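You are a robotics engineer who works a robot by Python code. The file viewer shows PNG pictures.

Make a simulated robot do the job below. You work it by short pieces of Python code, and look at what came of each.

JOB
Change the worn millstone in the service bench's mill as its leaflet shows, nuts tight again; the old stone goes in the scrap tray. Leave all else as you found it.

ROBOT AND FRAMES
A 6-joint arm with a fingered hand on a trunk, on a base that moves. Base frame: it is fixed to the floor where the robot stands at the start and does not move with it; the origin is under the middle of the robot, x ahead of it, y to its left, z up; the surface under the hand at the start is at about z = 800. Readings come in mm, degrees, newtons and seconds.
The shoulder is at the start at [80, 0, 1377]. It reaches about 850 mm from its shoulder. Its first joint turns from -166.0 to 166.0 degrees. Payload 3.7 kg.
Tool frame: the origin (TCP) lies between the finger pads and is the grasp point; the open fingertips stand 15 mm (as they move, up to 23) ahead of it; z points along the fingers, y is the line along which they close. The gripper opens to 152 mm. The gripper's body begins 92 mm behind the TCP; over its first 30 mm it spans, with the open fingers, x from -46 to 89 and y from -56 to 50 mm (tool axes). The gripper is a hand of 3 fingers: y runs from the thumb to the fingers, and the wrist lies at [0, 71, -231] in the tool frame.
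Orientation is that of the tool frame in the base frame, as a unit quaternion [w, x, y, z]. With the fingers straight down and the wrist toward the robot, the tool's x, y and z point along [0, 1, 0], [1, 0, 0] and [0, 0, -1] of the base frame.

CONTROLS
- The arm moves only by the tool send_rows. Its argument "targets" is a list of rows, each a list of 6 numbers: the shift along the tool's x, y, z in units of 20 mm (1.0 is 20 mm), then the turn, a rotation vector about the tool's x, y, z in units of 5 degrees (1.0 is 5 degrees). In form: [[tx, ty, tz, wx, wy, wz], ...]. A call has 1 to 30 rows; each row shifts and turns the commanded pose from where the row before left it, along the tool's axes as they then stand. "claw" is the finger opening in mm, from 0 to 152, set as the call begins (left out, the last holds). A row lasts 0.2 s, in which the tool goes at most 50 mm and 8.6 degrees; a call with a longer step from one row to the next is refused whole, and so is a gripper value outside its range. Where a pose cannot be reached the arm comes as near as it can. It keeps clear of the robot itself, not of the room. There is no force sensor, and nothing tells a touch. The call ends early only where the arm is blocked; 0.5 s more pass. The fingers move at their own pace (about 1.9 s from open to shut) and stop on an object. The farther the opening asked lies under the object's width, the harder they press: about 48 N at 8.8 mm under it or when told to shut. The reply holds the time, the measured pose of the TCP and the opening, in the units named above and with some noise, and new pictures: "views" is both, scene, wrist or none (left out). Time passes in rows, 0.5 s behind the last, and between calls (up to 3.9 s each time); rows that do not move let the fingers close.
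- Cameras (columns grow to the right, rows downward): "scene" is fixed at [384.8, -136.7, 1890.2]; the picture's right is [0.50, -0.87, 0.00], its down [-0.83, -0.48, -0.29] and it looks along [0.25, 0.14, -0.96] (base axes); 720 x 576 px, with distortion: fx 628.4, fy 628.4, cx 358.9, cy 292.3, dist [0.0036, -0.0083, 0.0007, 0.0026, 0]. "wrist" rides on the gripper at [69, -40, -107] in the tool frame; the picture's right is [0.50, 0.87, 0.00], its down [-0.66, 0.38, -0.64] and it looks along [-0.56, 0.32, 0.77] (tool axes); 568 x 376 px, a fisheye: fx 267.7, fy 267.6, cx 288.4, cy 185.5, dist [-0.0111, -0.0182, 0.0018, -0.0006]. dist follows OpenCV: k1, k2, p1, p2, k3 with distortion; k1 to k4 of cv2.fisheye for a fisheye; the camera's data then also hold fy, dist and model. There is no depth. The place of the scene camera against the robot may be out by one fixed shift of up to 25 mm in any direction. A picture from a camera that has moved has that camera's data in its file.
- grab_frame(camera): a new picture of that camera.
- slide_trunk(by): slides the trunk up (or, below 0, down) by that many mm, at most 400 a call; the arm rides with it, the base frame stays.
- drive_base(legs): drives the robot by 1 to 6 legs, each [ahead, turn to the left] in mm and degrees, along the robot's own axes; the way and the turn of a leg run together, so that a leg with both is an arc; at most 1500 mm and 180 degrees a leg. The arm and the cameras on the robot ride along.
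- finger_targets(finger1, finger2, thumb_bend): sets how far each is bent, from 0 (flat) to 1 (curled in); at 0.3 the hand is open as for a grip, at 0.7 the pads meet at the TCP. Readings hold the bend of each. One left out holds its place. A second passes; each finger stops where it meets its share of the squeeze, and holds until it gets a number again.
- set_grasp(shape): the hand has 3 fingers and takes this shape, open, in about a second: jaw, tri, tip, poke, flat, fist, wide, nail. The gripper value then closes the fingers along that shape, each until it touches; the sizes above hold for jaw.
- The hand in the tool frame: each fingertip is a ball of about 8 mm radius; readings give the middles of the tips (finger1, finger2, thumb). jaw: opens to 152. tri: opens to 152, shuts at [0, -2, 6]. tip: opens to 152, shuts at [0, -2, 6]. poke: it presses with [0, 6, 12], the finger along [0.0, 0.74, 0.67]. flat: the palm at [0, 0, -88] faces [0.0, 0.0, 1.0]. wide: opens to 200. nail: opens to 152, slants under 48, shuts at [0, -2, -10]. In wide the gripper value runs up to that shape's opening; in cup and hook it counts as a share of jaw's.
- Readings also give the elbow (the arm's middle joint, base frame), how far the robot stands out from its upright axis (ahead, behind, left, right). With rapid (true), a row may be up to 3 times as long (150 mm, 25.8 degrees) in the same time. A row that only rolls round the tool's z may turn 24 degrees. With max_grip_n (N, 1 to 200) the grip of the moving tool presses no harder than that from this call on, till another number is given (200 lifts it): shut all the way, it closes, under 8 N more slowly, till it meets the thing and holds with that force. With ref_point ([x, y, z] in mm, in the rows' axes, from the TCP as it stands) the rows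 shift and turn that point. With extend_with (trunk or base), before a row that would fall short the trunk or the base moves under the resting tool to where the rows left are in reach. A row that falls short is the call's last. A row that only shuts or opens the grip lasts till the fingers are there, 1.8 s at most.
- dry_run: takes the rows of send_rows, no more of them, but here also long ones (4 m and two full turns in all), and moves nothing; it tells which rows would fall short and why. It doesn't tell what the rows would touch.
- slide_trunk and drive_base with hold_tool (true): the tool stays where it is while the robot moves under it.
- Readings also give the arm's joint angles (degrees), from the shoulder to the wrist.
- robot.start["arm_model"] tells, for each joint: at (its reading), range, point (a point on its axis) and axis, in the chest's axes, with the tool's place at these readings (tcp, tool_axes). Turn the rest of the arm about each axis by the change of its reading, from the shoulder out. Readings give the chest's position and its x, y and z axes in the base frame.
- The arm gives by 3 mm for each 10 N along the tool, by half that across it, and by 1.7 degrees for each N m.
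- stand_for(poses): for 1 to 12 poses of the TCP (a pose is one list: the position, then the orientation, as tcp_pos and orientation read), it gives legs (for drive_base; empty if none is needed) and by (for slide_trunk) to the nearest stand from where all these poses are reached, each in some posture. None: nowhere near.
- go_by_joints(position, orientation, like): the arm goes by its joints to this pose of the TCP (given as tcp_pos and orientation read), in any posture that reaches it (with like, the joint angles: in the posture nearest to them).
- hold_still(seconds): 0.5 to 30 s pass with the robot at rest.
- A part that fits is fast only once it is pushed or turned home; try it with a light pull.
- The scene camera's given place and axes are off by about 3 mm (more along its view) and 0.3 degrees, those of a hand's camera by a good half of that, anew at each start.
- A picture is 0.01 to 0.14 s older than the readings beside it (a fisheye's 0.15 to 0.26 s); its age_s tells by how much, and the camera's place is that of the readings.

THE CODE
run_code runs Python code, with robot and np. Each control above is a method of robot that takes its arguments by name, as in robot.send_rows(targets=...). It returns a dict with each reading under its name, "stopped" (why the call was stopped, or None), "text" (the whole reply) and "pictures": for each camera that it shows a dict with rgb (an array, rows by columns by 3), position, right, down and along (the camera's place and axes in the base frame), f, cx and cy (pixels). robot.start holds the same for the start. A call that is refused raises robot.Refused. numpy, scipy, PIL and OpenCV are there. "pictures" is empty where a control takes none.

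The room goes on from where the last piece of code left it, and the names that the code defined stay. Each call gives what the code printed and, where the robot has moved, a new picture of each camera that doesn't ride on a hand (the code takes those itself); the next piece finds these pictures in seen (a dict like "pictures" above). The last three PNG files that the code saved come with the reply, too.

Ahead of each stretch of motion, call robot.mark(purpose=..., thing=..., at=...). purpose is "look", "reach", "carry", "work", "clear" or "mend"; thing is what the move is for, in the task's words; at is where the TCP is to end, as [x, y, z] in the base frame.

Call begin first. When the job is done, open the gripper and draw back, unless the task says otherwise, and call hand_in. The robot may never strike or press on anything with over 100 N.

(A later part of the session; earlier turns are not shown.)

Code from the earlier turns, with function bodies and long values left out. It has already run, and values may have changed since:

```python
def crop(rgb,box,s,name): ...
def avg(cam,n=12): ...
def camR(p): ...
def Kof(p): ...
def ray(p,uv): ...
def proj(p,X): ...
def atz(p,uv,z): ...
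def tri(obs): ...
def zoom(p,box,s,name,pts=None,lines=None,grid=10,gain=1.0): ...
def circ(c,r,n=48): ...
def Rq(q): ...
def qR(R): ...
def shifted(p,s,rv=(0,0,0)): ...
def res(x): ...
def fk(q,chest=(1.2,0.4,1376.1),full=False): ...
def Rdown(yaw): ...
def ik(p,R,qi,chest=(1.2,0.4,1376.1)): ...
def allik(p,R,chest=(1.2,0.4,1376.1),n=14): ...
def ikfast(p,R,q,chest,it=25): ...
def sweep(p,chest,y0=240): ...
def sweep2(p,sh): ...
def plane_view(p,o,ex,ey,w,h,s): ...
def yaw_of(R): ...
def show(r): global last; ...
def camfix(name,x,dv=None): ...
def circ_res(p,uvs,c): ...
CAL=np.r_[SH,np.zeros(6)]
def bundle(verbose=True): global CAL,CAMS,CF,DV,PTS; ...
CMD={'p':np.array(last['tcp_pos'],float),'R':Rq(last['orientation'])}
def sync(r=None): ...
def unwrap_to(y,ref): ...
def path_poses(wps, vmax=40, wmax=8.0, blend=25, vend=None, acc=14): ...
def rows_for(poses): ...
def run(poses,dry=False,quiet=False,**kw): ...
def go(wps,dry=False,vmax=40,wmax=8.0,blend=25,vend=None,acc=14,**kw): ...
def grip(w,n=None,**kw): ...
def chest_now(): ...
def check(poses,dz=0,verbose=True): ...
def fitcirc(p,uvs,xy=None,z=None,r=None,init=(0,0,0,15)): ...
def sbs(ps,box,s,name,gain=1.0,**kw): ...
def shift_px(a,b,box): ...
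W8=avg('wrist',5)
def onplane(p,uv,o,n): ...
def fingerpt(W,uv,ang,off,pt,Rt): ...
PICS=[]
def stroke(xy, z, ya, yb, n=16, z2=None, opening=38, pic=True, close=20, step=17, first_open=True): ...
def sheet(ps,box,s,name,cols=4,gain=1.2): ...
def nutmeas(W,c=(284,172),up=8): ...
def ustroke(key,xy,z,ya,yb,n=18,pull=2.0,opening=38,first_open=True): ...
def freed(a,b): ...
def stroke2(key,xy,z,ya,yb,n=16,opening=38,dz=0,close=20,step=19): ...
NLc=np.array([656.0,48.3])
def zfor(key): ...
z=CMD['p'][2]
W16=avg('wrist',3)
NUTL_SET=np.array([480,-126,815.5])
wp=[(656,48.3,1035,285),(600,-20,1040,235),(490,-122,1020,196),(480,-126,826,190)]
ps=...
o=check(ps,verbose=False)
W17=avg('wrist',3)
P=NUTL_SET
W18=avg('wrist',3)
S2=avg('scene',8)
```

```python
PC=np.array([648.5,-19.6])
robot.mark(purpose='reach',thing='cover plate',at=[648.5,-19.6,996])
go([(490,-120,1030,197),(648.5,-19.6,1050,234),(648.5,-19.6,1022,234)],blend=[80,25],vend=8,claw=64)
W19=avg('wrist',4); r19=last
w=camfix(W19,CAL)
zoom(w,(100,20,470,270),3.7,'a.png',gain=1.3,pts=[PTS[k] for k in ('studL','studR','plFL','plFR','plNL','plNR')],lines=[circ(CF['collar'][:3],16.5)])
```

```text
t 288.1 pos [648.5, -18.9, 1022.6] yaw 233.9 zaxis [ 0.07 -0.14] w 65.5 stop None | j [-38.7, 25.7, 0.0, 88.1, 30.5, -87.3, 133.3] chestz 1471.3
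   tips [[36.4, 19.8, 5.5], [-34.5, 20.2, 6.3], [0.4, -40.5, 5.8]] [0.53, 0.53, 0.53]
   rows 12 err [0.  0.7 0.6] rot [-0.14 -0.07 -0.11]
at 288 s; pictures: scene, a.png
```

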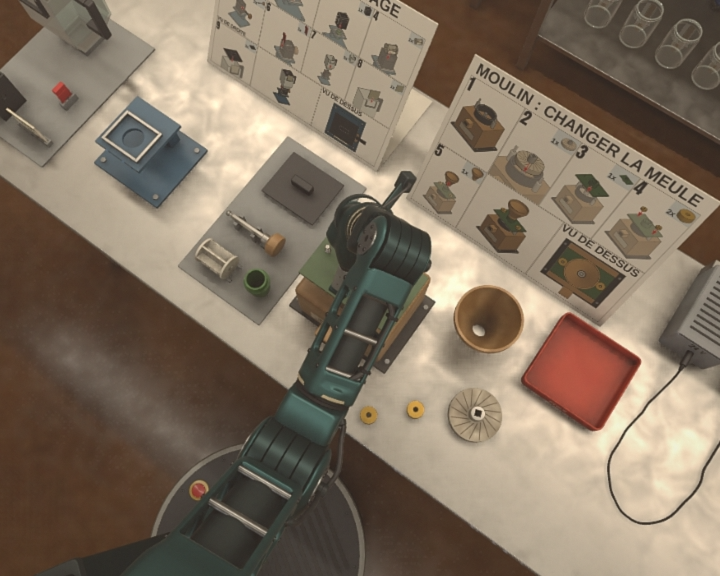

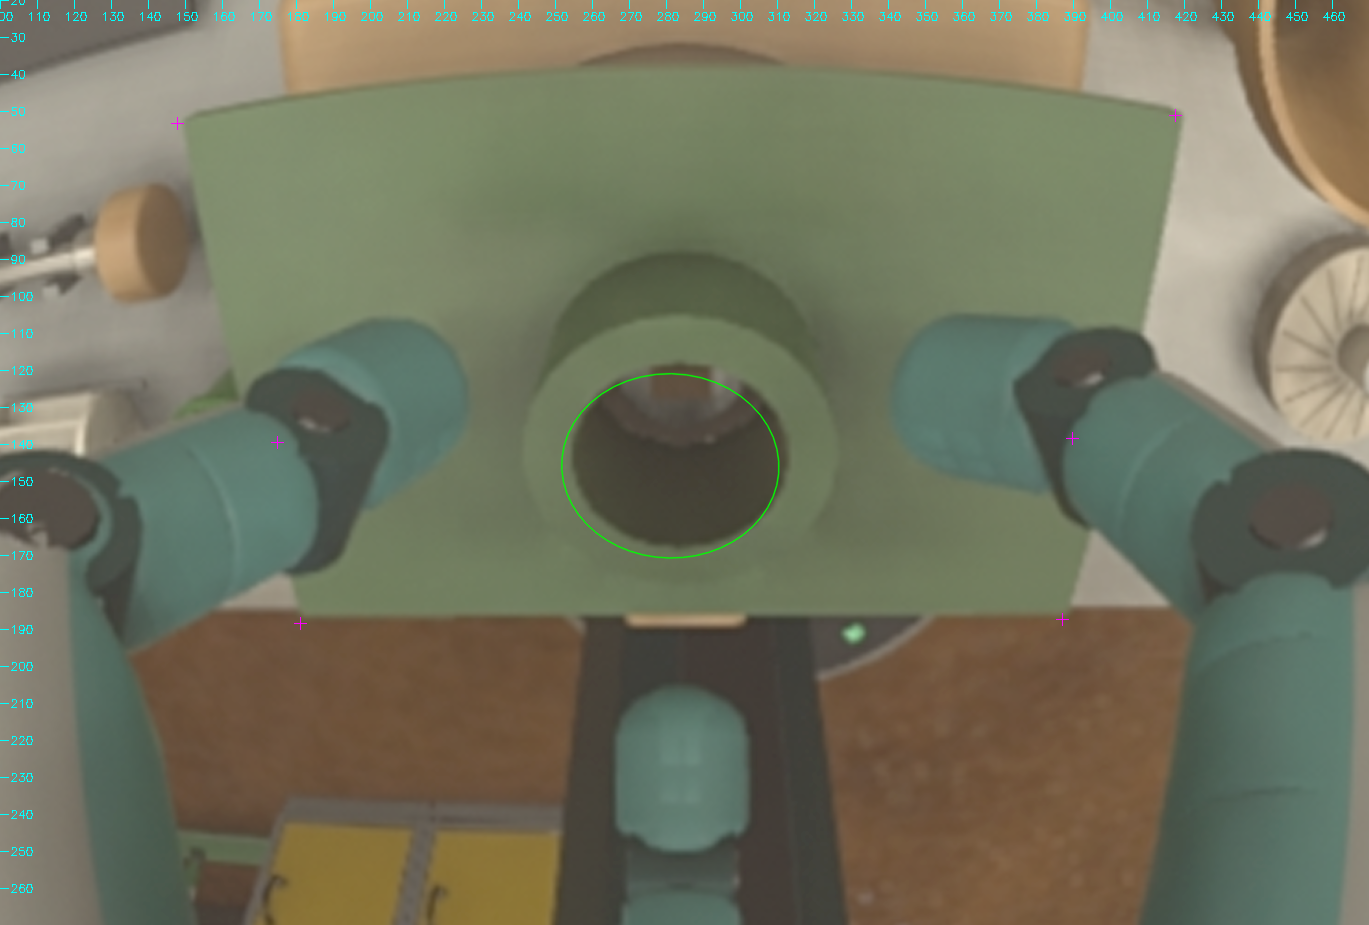

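```python
run([(np.r_[PC,z],234) for z in (1012,1002,997,995)])
run([(np.r_[PC,995],234)]*3,claw=36,max_grip_n=28)
W20=avg('wrist',6); r20=last
zoom(W20,(60,20,510,290),3,'a.png',gain=1.3)
robot.mark(purpose='carry',thing='cover plate',at=[510,-440,826])
run([(np.r_[PC,z],234) for z in (998,1003,1009,1016,1025,1034,1040)])
W21=avg('wrist',6); r21=last
zoom(W21,(60,20,510,290),3,'b.png',gain=1.3)
```

```text
t 289.4 pos [648.3, -18.8, 995.4] yaw 233.9 zaxis [-0.04 -0.11] w 65.5 stop None | j [-38.6, 24.5, 0.0, 84.1, 30.8, -82.8, 130.6] chestz 1471.3
   tips [[36.4, 19.8, 5.5], [-34.5, 20.2, 6.3], [0.4, -40.5, 5.8]] [0.53, 0.53, 0.53]
   rows 4 err [-0.2  0.8  0.4] rot [-0.11  0.04 -0.11]
t 291.3 pos [646.8, -20.0, 994.5] yaw 233.9 zaxis [-0.07 -0.22] w 46.6 stop None | j [-38.6, 24.4, 0.0, 84.2, 30.8, -82.8, 130.6] chestz 1472.2
   tips [[25.2, 14.6, 4.7], [-25.2, 15.1, 5.3], [0.0, -28.9, 5.2]] [0.6, 0.59, 0.58]
   rows 3 err [-1.7 -0.4 -0.5] rot [-0.22  0.07 -0.11]
t 293.8 pos [647.8, -18.8, 1041.2] yaw 233.9 zaxis [-0.07 -0.22] w 46.6 stop None | j [-38.6, 26.4, 0.0, 91.0, 30.5, -90.4, 135.1] chestz 1472.3
   tips [[25.2, 14.6, 4.7], [-25.2, 15.1, 5.3], [0.0, -28.9, 5.2]] [0.6, 0.59, 0.58]
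   rows 7 err [-0.7  0.8  1.2] rot [-0.22  0.07 -0.11]
at 294 s; pictures: scene, a.png, b.png
```

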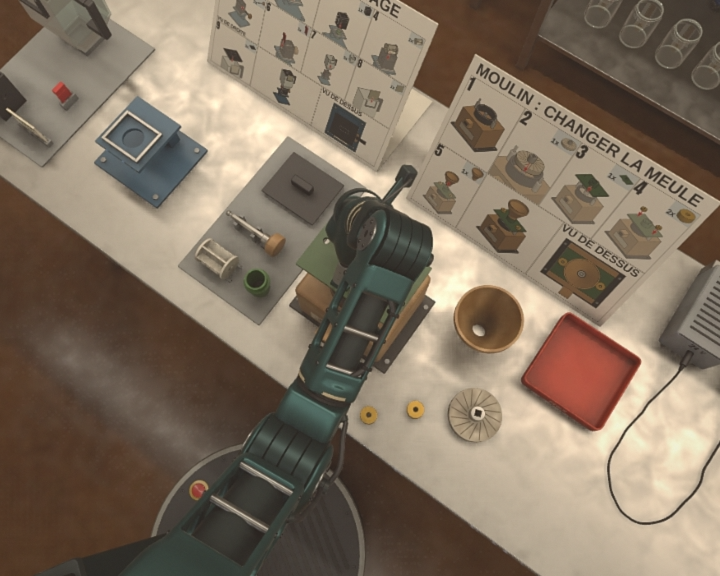

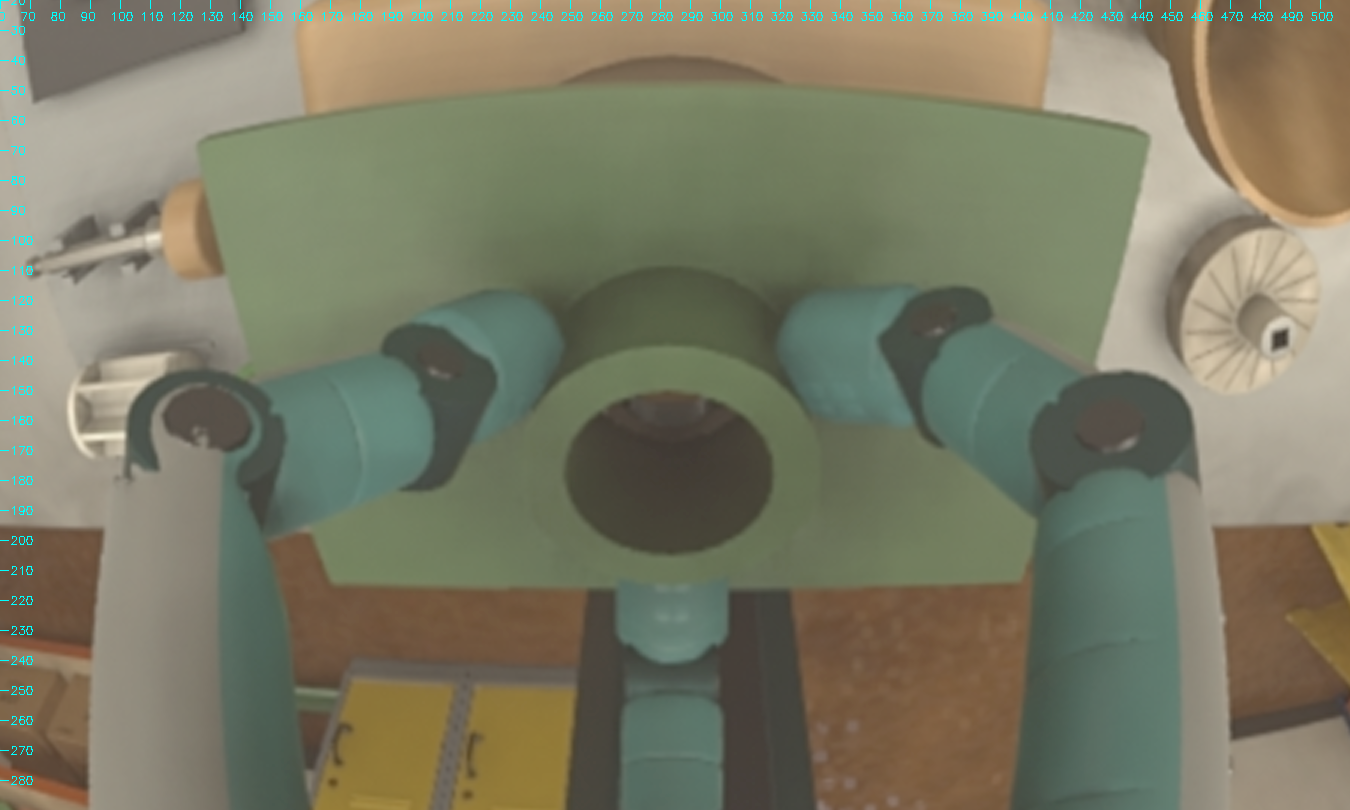

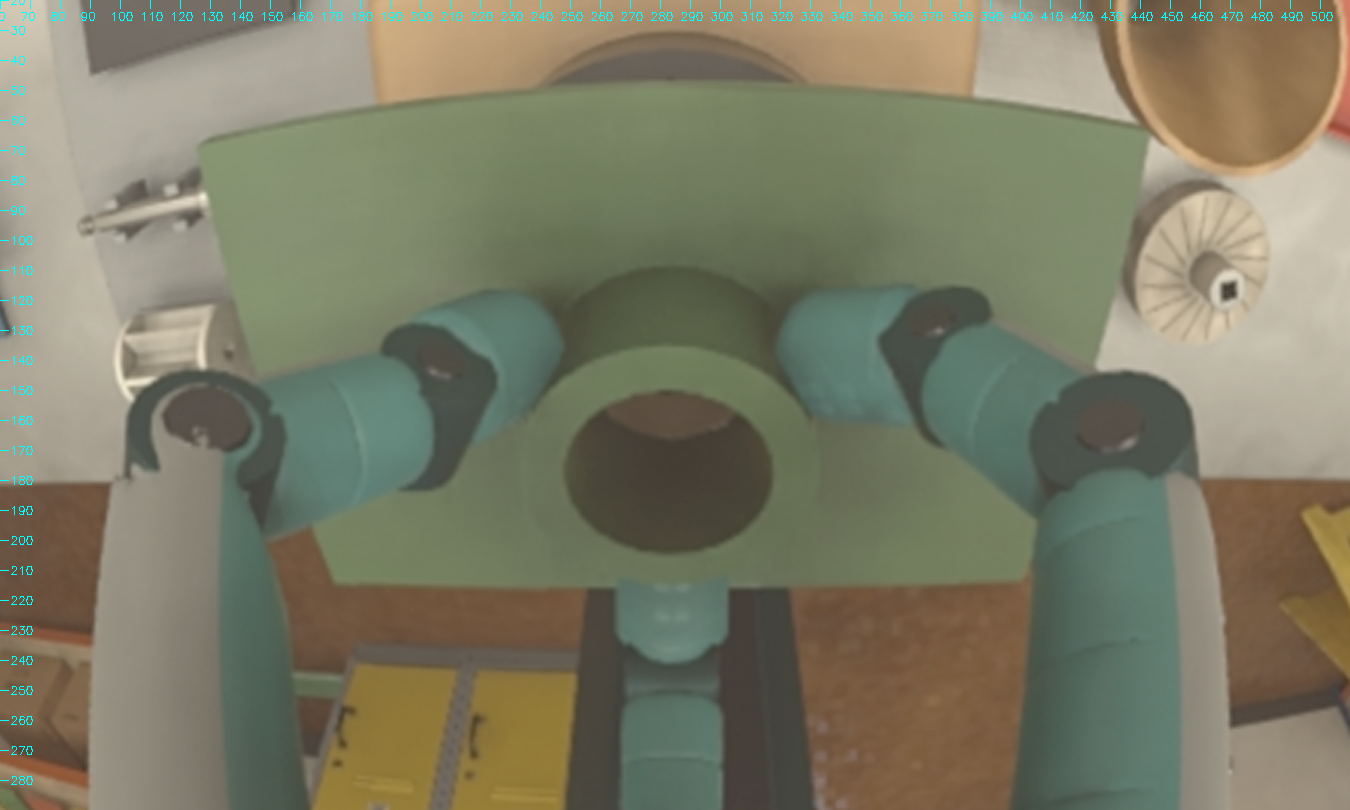

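```python
for sz in [1300,1320,1340]:
    sh=(174.5,-86,sz)
    print(sh,[sweep2(np.array(p,float),sh) for p in [(648,-20,965),(648,-20,1010),(648,-20,1040),(715,-397,835),(705,-390,835),(571,-284,830),(510,-440,827),(510,-440,900),(600,-250,1020)]])
wp=[(590,-230,1040,212),(510,-440,990,190)]
o=check(path_poses(wp,blend=80,vend=12))
```

```text
(174.5, -86, 1300) [[198, 258], [203, 248], [203, 233], None, [160, 190], [163, 253], [143, 253], [143, 223], [174, 204]]
(174.5, -86, 1320) [[198, 263], [203, 253], [203, 243], None, None, [163, 258], [143, 278], [143, 228], [174, 214]]
(174.5, -86, 1340) [[198, 268], [203, 258], [203, 248], None, None, [163, 268], [143, 263], [143, 238], [174, 219]]
[ 645.  -32. 1040.] 233 [  0.  26.  92.  31. -91. 135.] 0.0
[ 638.  -57. 1040.] 230 [  4.  24.  95.  31. -92. 135.] 0.0
[ 628.  -93. 1040.] 226 [  8.  23.  97.  32. -93. 135.] 0.0
[ 618. -129. 1040.] 223 [ 13.  21.  99.  32. -94. 134.] 0.0
[ 608. -165. 1040.] 219 [ 18.  21. 100.  33. -95. 134.] 0.0
[ 597. -201. 1038.] 215 [ 23.  21. 100.  33. -96. 133.] 0.0
[ 586. -236. 1035.] 211 [ 28.  21.  99.  34. -96. 131.] 0.0
[ 574. -271. 1029.] 208 [ 33.  21.  98.  34. -95. 130.] 0.0
[ 561. -306. 1022.] 204 [ 38.  21.  95.  35. -94. 128.] 0.0
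[ 548. -340. 1014.] 201 [ 42.  22.  92.  35. -93. 126.] 0.0
[ 535. -374. 1006.] 197 [ 47.  24.  88.  35. -91. 123.] 0.0
[ 522. -408.  998.] 193 [ 51.  26.  83.  35. -88. 121.] 0.0
[ 514. -430.  992.] 191 [ 53.  27.  79.  35. -87. 120.] 0.0
[ 510. -440.  990.] 190 [ 54.  28.  77.  35. -86. 119.] 0.0
at 294 s; pictures: none, as the robot has not moved
```

```python
sh=(174.5,-86,1272)
print(sh,[sweep2(np.array(p,float),sh) for p in [(648,-20,965),(648,-20,1010),(648,-20,1035),(715,-397,835),(708,-392,835),(571,-284,830),(510,-440,827),(510,-440,900),(600,-250,1000),(680,-230,1000)]])
wp=[(590,-230,1042,212),(510,-440,1040,190)]
ps=path_poses(wp,blend=80,vend=10)
o=check(ps,verbose=False); print(max(e for q,e in o),o[-1])
run(ps)
r=robot.slide_trunk(by=-200); show(r); CMD['p']=CMD['p']+[0,0,-200]
W22=avg('wrist',4); r22=last
zoom(W22,(0,0,568,376),2.4,'a.png',grid=20)
S3=avg('scene',10); zoom(S3,(305,215,425,335),10,'b.png',grid=10,gain=1.4)
```

```text
(174.5, -86, 1272) [[203, 253], [203, 233], None, [160, 190], [160, 195], [163, 243], [143, 238], [143, 218], [174, 194], [179, 234]]
0.005826184955164899 (array([ 54.21,  29.8 ,   0.  ,  84.76,  35.45, -93.67, 124.85]), np.float64(0.00013838522897812106))
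t 297.3 pos [507.4, -439.6, 1039.9] yaw 190.0 zaxis [0.16 0.01] w 46.5 stop None | j [16.7, 29.6, 0.0, 85.3, 35.5, -93.8, 125.0] chestz 1471.6
   tips [[25.2, 14.6, 4.7], [-25.3, 14.6, 5.5], [0.0, -28.9, 5.2]] [0.6, 0.59, 0.58]
   rows 14 err [-2.6  0.4 -0.1] rot [ 0.01 -0.16 -0.02]
t 300.3 pos [508.8, -438.9, 843.1] yaw 190.0 zaxis [ 0.25 -0.06] w 46.9 stop None | j [16.8, 29.7, 0.0, 85.5, 35.5, -94.0, 125.1] chestz 1273.1
   tips [[24.5, 13.6, 4.4], [-25.3, 14.6, 5.5], [0.0, -28.9, 5.2]] [0.6, 0.6, 0.58]
at 300 s; pictures: scene, a.png, b.png
```

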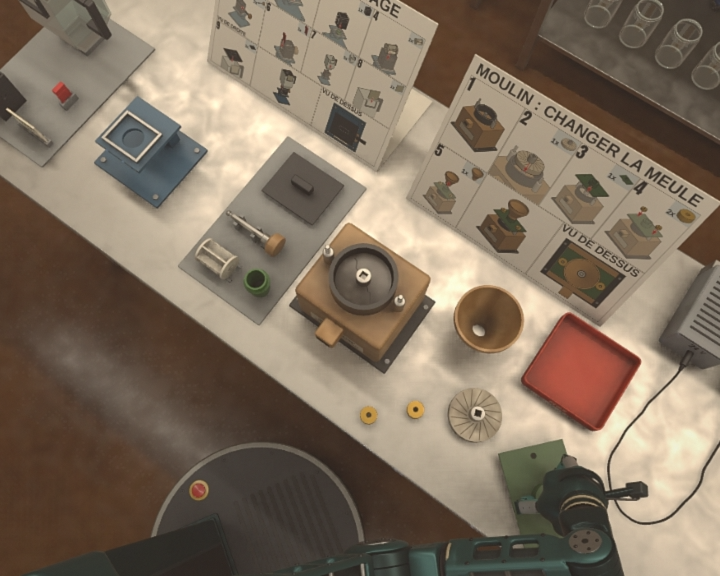

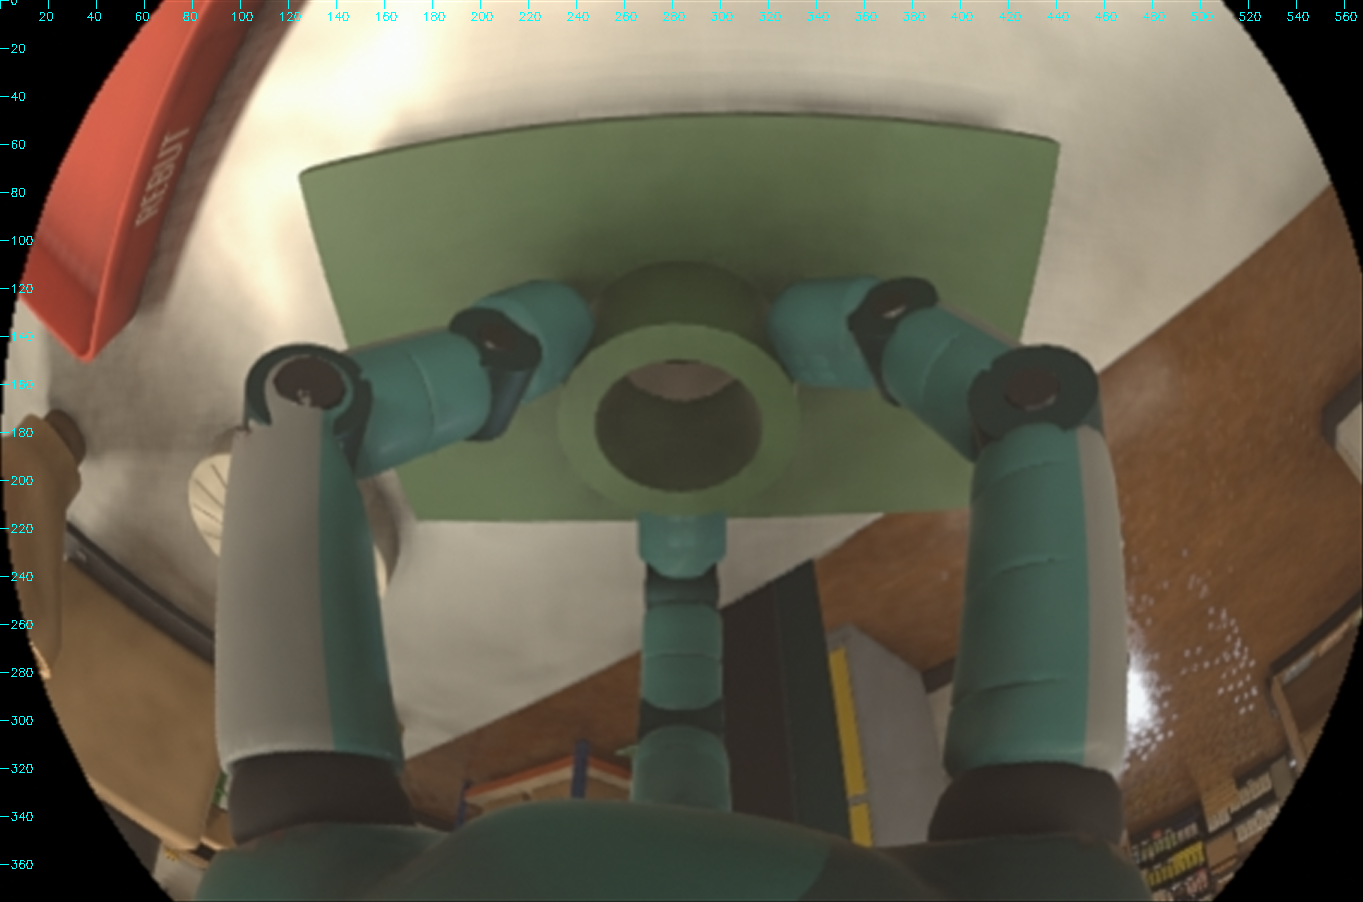

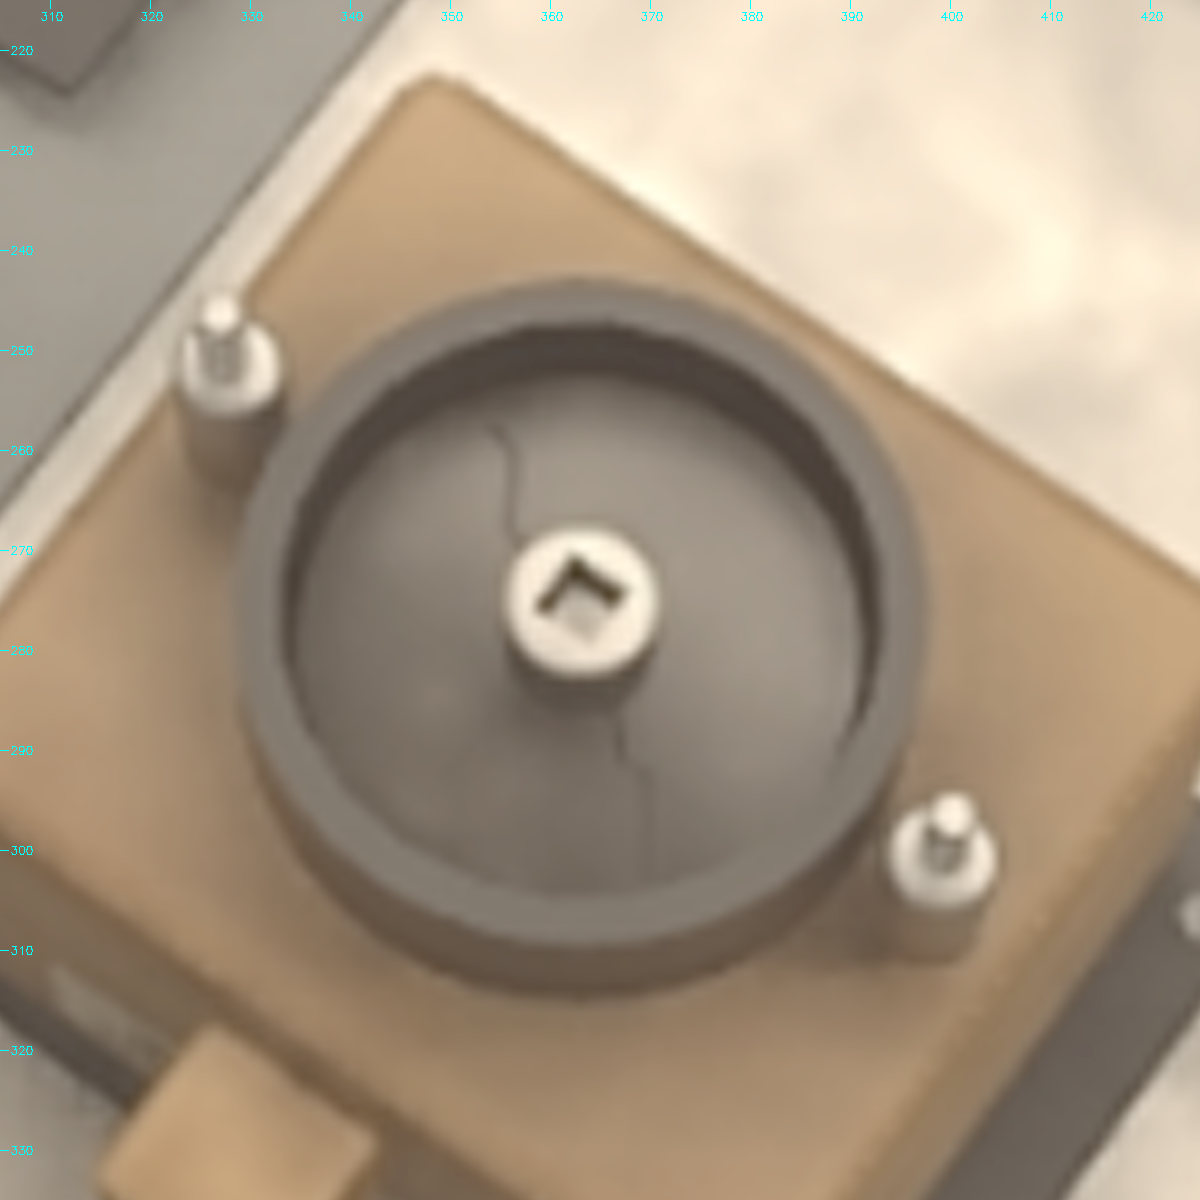

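```python
go([(510,-440,826,190)],vmax=6,acc=5,vend=2)
W23=avg('wrist',4); r23=last
print('plate',shift_px(W22,W23,(240,125,325,150)),'tray',shift_px(W22,W23,(30,40,100,130)))
sbs([W22,W23],(20,20,300,230),2.5,'a.png',gain=1.2)
```

```text
t 301.5 pos [507.9, -439.6, 841.8] yaw 189.8 zaxis [ 0.7  -0.59] w 47.7 stop None | j [16.8, 29.6, 0.0, 84.6, 35.5, -92.7, 124.5] chestz 1273.6
   tips [[24.2, 14.1, 3.2], [-25.9, 15.3, 4.4], [0.2, -28.3, 5.1]] [0.6, 0.6, 0.58]
   rows 4 err [-2.1  0.4 15.8] rot [-0.59 -0.7  -0.18]
plate (array([-0.05,  2.25], dtype=float32), 0.925) tray (array([-0.38,  1.27], dtype=float32), 0.993)
at 302 s; pictures: scene, a.png
```

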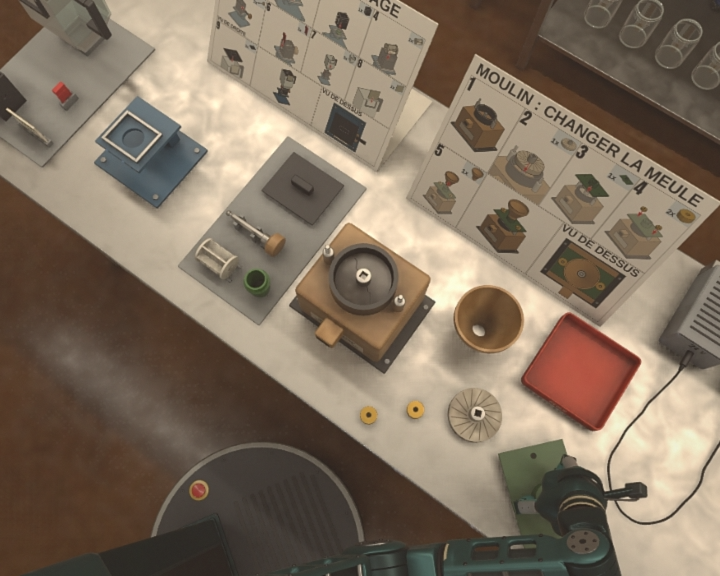

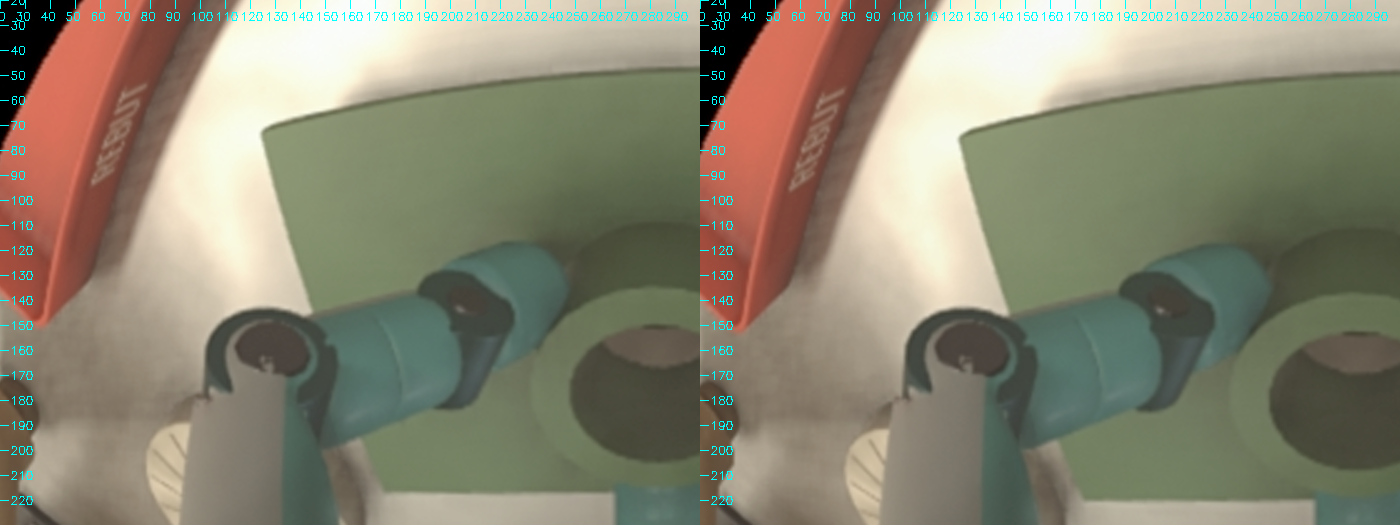

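```python
robot.mark(purpose='clear',thing='cover plate',at=[510,-440,880])
run([(np.array([509.5,-440,z]),190) for z in (835,843)])
W24=avg('wrist',4); r24=last
PL_SET=CMD['p'].copy(); P=PL_SET
run([(P,190),(P+[0,0,1],190),(P+[0,0,10],190),(P+[0,0,32],190)],claw=62)
W25=avg('wrist',4); r25=last
zoom(W24,(60,20,510,290),3,'a.png',gain=1.3);zoom(W25,(60,20,510,290),3,'b.png',gain=1.3)
```

```text
t 302.4 pos [506.9, -438.5, 843.4] yaw 190.0 zaxis [ 0. -0.] w 47.1 stop None | j [16.8, 29.6, 0.0, 85.7, 35.4, -94.2, 125.3] chestz 1273.5
   tips [[24.2, 14.1, 3.2], [-24.7, 14.7, 4.4], [0.2, -28.3, 5.1]] [0.6, 0.6, 0.58]
   rows 2 err [-2.6  1.5  0.4] rot [ 0.    0.   -0.02]
t 304.6 pos [506.6, -439.9, 876.3] yaw 190.0 zaxis [ 0. -0.] w 61.7 stop None | j [16.8, 31.6, 0.0, 89.5, 35.8, -98.9, 128.7] chestz 1273.8
   tips [[33.2, 18.6, 6.4], [-34.5, 18.4, 6.2], [-0.1, -39.1, 5.9]] [0.54, 0.54, 0.54]
   rows 4 err [-2.9  0.1  1.3] rot [ 0.    0.   -0.02]
at 305 s; pictures: scene, a.png, b.png
```

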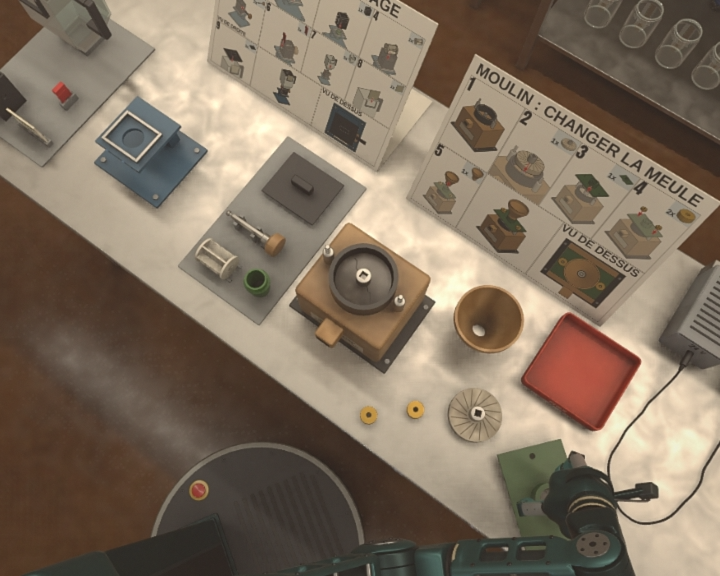

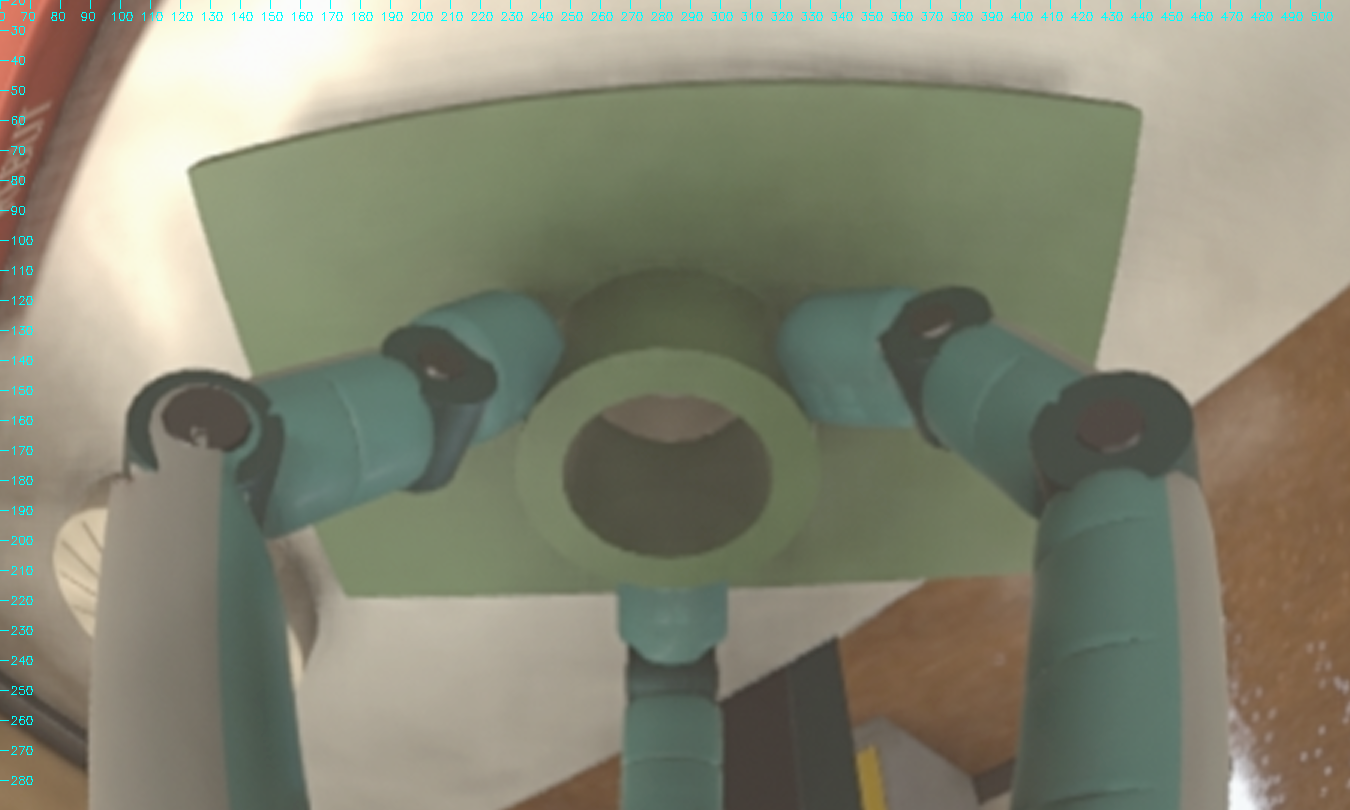

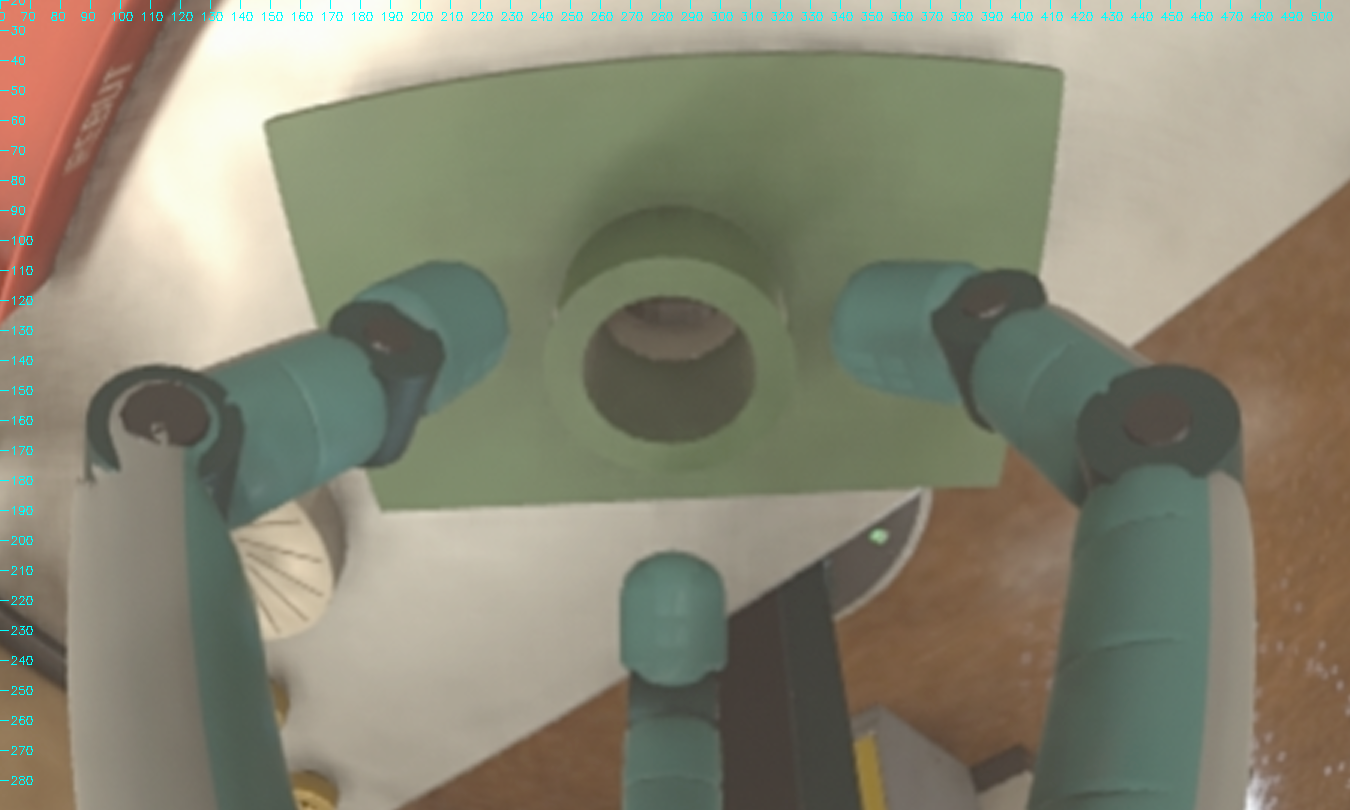

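```python
Sc=CAMS['S']; MC=np.array([648.2,-19.6,0])
print('hub',fitcirc(Sc,[(355.3,275.2),(370.8,275.2),(363,267.7),(363,282.7)],xy=MC[:2],init=(0,0,970,12)))
print('ring o',fitcirc(Sc,[(328.4,276),(397.9,276),(363,242.7),(363,309.6)],xy=MC[:2],init=(0,0,970,52)))
print('ring i',fitcirc(Sc,[(333,276),(393.1,276),(363,247.2),(363,305)],xy=MC[:2],init=(0,0,970,46)))
print('stone',fitcirc(Sc,[(334.5,280),(391,280),(363,252.6),(343,260.5),(383,260.5)],xy=MC[:2],init=(0,0,950,44)))
print('body top',fitcirc(Sc,[(363,315.0),(345,310),(381,310)],xy=MC[:2],r=53,init=(0,0,940,53)))
def sqang(P):
    d=np.diff(np.r_[P,P[:1]],axis=0)[:,:2]; a=np.arctan2(d[:,1],d[:,0]); 
    return np.degrees(np.angle(np.mean(np.exp(4j*a))))/4,np.linalg.norm(d,axis=1),P.mean(0)
print(sqang(atz(Sc,[(362.6,270.3),(367.8,274.3),(363.7,279.3),(358.3,275.6)],967)))
print(sqang(atz(camfix(W8,CAL),[(447.3,12.4),(453,19),(448.4,24.8),(442.6,18.4)],836)))
wp=[(520,-400,985,190),(600,-200,1010,200),(648.3,-19.6,1020,218),(648.3,-19.6,995,218)]
o=check(path_poses(wp,blend=[70,80,20],vend=8))
```

```text
hub (array([648.2 , -19.6 , 968.02,  12.09]), array([-0.04,  0.15, -0.07, -0.06]))
ring o (array([648.2 , -19.6 , 965.71,  54.16]), array([ 0.19,  0.15, -0.18, -0.17]))
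ring i (array([648.2 , -19.6 , 965.28,  46.83]), array([ 0.06,  0.21, -0.15, -0.13]))
stone (array([648.2 , -19.6 , 947.03,  44.64]), array([-0.22,  0.24, -0.  ,  0.05, -0.07]))
body top (array([648.2 , -19.6 , 925.84,  53.  ]), array([ 0.07, -0.  , -0.09]))
(np.float64(-7.880512254884854), array([10.35, 10.33, 10.28, 10.93]), array([648.89, -19.14, 967.  ]))
(np.float64(14.101892131327721), array([11.4 , 11.05, 11.31, 11.25]), array([ 570.71, -283.59,  836.  ]))
[ 511. -435.  888.] 190 [  54.   32.   91.   36. -100.  130.] 0.0
[ 513. -426.  913.] 190 [  53.   33.   95.   36. -104.  134.] 0.0
[ 517. -411.  948.] 190 [  51.   35.  100.   37. -109.  140.] 0.0
[ 526. -386.  975.] 191 [  48.   37.  105.   37. -113.  145.] 0.0
[ 539. -353.  990.] 192 [  44.   37.  109.   36. -115.  149.] 5.2
[ 553. -318.  995.] 194 [  39.   37.  112.   35. -115.  152.] 12.3
[ 567. -282. 1000.] 196 [  34.   36.  114.   33. -115.  155.] 16.2
[ 581. -246. 1004.] 198 [  28.   37.  115.   31. -115.  157.] 18.2
[ 594. -210. 1008.] 200 [  23.   37.  116.   30. -115.  159.] 18.5
[ 606. -174. 1011.] 203 [  17.   37.  116.   28. -115.  161.] 17.0
[ 617. -137. 1013.] 206 [  12.   38.  115.   27. -115.  161.] 13.3
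[ 627. -100. 1016.] 210 [   7.   39.  113.   26. -115.  162.] 7.4
[ 637.  -63. 1018.] 214 [   2.   40.  111.   25. -115.  162.] 0.0
[ 646.  -29. 1018.] 217 [  -2.   41.  108.   24. -113.  161.] 0.0
[ 648.  -20. 1003.] 218 [  -3.   40.  107.   23. -110.  160.] 0.0
[648. -20. 995.] 218 [  -3.   39.  106.   23. -109.  160.] 0.0
at 305 s; pictures: none, as the robot has not moved
```

```python
wp=[(515,-430,900,188),(620,-310,965,188),(668,-150,1012,200),(648.4,-19.6,1012,214),(648.4,-19.6,992,214)]
ps=path_poses(wp,blend=[20,70,70,15],vend=8)
o=check(ps); run(ps,dry=True)
```

```text
[ 512. -435.  887.] 189 [  53.   32.   91.   35. -100.  131.] 0.0
[ 523. -421.  905.] 188 [  51.   33.   94.   34. -101.  136.] 0.0
[ 546. -394.  919.] 188 [  46.   33.   97.   32. -102.  141.] 0.0
[ 569. -368.  933.] 188 [  42.   34.   99.   30. -103.  145.] 0.0
[ 591. -342.  947.] 188 [  37.   36.   99.   28. -103.  149.] 0.0
[ 611. -312.  961.] 189 [  33.   37.  100.   26. -104.  152.] 0.0
[ 627. -281.  973.] 190 [  28.   38.  101.   25. -105.  155.] 0.0
[ 639. -247.  984.] 193 [  24.   39.  102.   24. -106.  157.] 0.0
[ 649. -212.  994.] 195 [  20.   40.  103.   23. -107.  159.] 0.0
[ 657. -177. 1002.] 198 [  15.   41.  103.   22. -108.  160.] 0.0
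[ 661. -140. 1009.] 201 [  11.   42.  104.   21. -109.  162.] 0.0
[ 660. -103. 1012.] 205 [   6.   42.  105.   21. -110.  162.] 0.0
[ 655.  -66. 1012.] 209 [   2.   41.  107.   21. -111.  163.] 0.0
[ 650.  -32. 1012.] 213 [  -2.   41.  107.   20. -111.  163.] 0.0
[ 648.  -20. 1000.] 214 [  -4.   39.  107.   20. -109.  163.] 0.0
[648. -20. 992.] 214 [  -4.   38.  107.   20. -108.  162.] 0.0
16 every row is in reach
fingertips at the last pose, as now bent (base frame): [[650.0, -57.0, 987.0], [613.0, -1.0, 987.0], [680.0, 3.0, 987.0]]
at 305 s; pictures: scene
```

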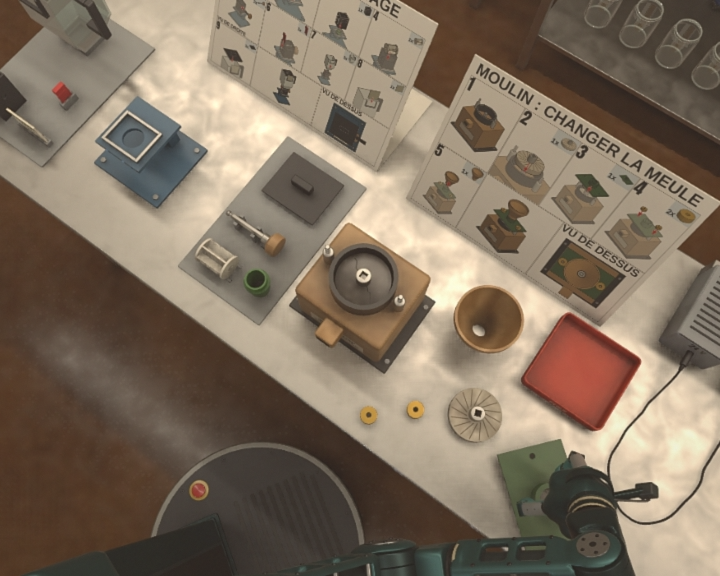

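```python
robot.mark(purpose='reach',thing='worn millstone',at=[648.4,-19.6,968])
wp=[(515,-430,900,188),(620,-310,965,188),(668,-150,1012,202),(649,-19.6,1012,222),(649,-19.6,990,222)]
go(wp,blend=[20,70,70,15],vend=6,claw=31)
W26=avg('wrist',4); r26=last
w=camfix(W26,CAL)
zoom(w,(150,40,420,260),5,'a.png',gain=1.3,lines=[circ((648.2,-19.6,968),12),circ((648.2,-19.6,965.5),46.8)])
```

```text
t 308.2 pos [648.5, -19.6, 990.6] yaw 221.7 zaxis [-0.09 -0.21] w 31.1 stop None | j [-40.1, 38.7, 0.0, 105.6, 25.4, -109.4, 157.0] chestz 1273.9
   tips [[19.4, 12.5, 6.5], [-21.1, 11.1, 5.9], [-0.2, -23.3, 5.3]] [0.62, 0.62, 0.62]
   rows 16 err [-0.5  0.   0.6] rot [-0.21  0.09 -0.26]
at 308 s; pictures: scene, a.png
```

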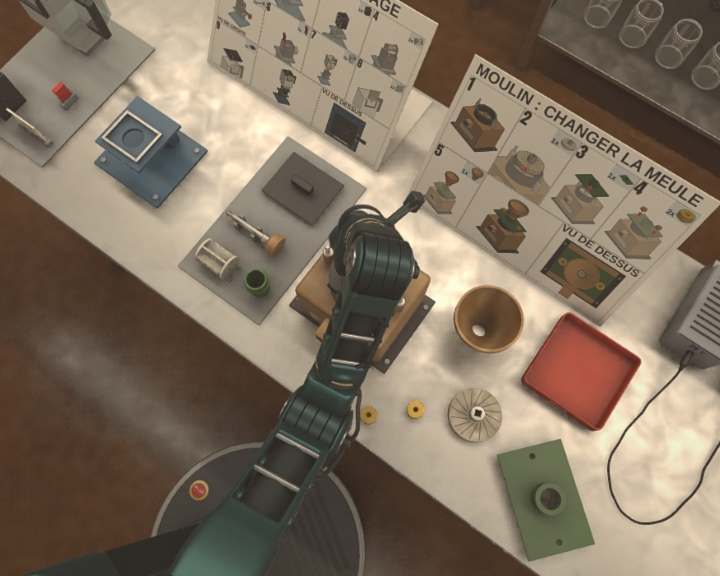

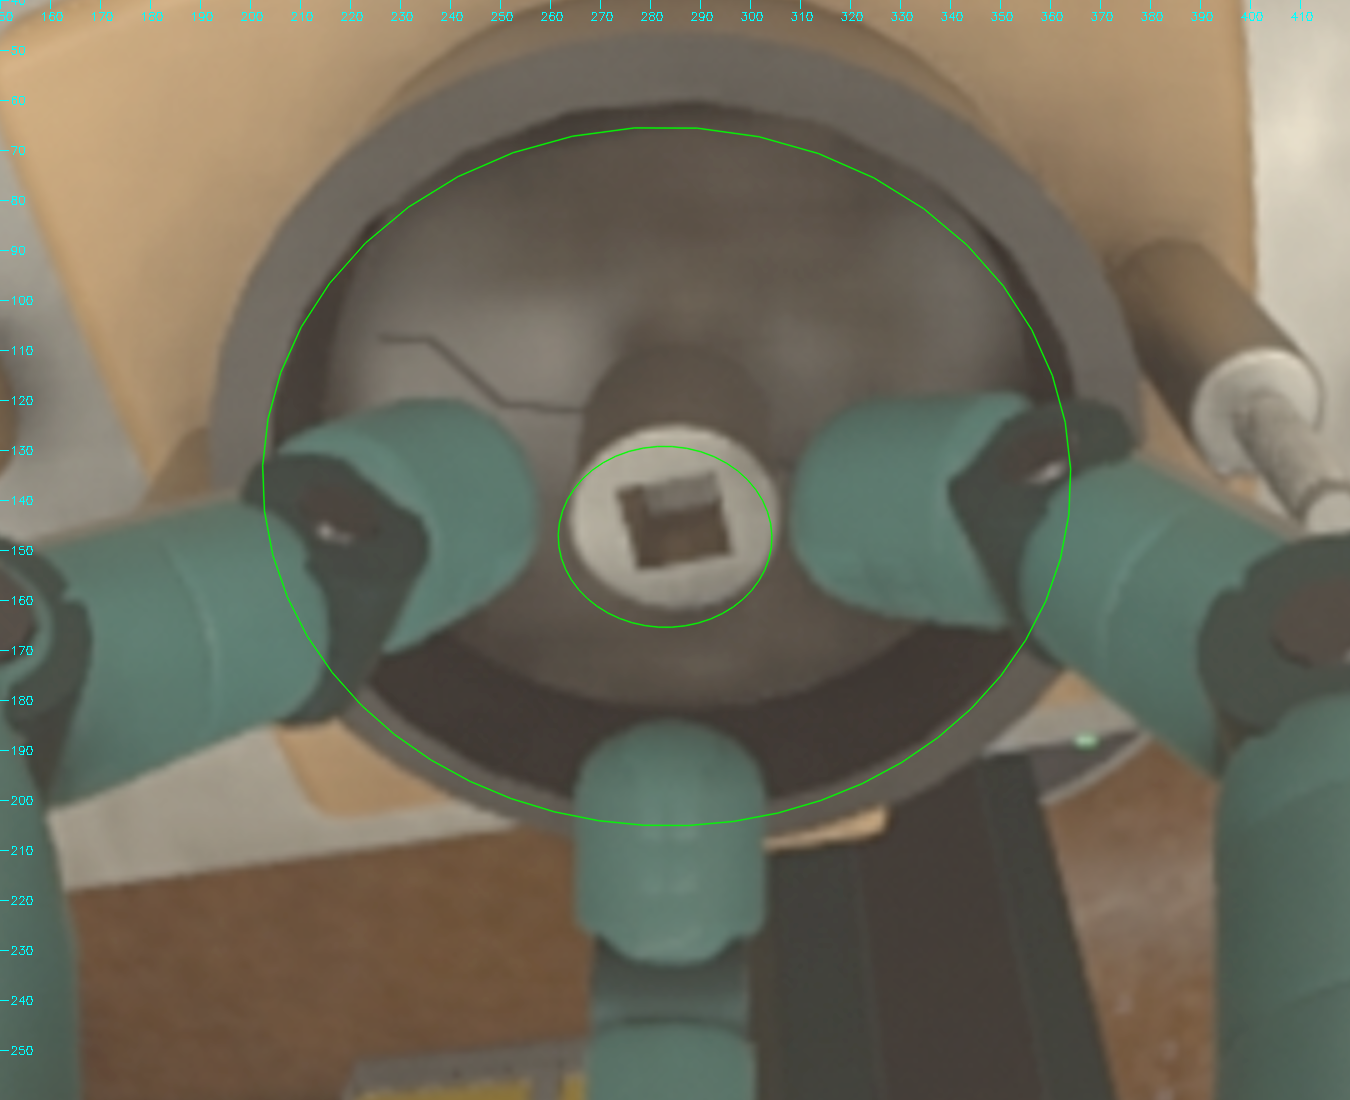

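```python
SC=np.array([649.0,-20.2])
run([(np.r_[SC,z],222) for z in (981,973,969,968,968)])
W27=avg('wrist',4); r27=last
run([(np.r_[SC,968],222)]*2,claw=13,max_grip_n=30)
W28=avg('wrist',4); r28=last
zoom(W27,(150,40,420,260),5,'a.png',gain=1.3); zoom(W28,(150,40,420,260),5,'b.png',gain=1.3)
```

```text
t 309.4 pos [647.6, -19.5, 967.5] yaw 221.7 zaxis [-0.09 -0.21] w 31.1 stop None | j [-40.0, 36.1, 0.0, 104.7, 24.9, -106.3, 155.5] chestz 1273.6
   tips [[19.4, 12.5, 6.5], [-21.1, 11.1, 5.9], [-0.2, -23.3, 5.3]] [0.62, 0.62, 0.62]
   rows 5 err [-1.4  0.7 -0.5] rot [-0.21  0.09 -0.26]
t 311.4 pos [648.0, -19.4, 967.5] yaw 221.7 zaxis [-0.09 -0.21] w 20.7 stop None | j [-40.0, 36.2, 0.0, 104.7, 24.9, -106.3, 155.5] chestz 1273.6
   tips [[14.8, 9.7, 5.4], [-15.3, 9.2, 5.0], [0.0, -17.1, 5.0]] [0.66, 0.66, 0.65]
   rows 2 err [-1.   0.8 -0.5] rot [-0.21  0.09 -0.26]
at 311 s; pictures: scene, a.png, b.png
```

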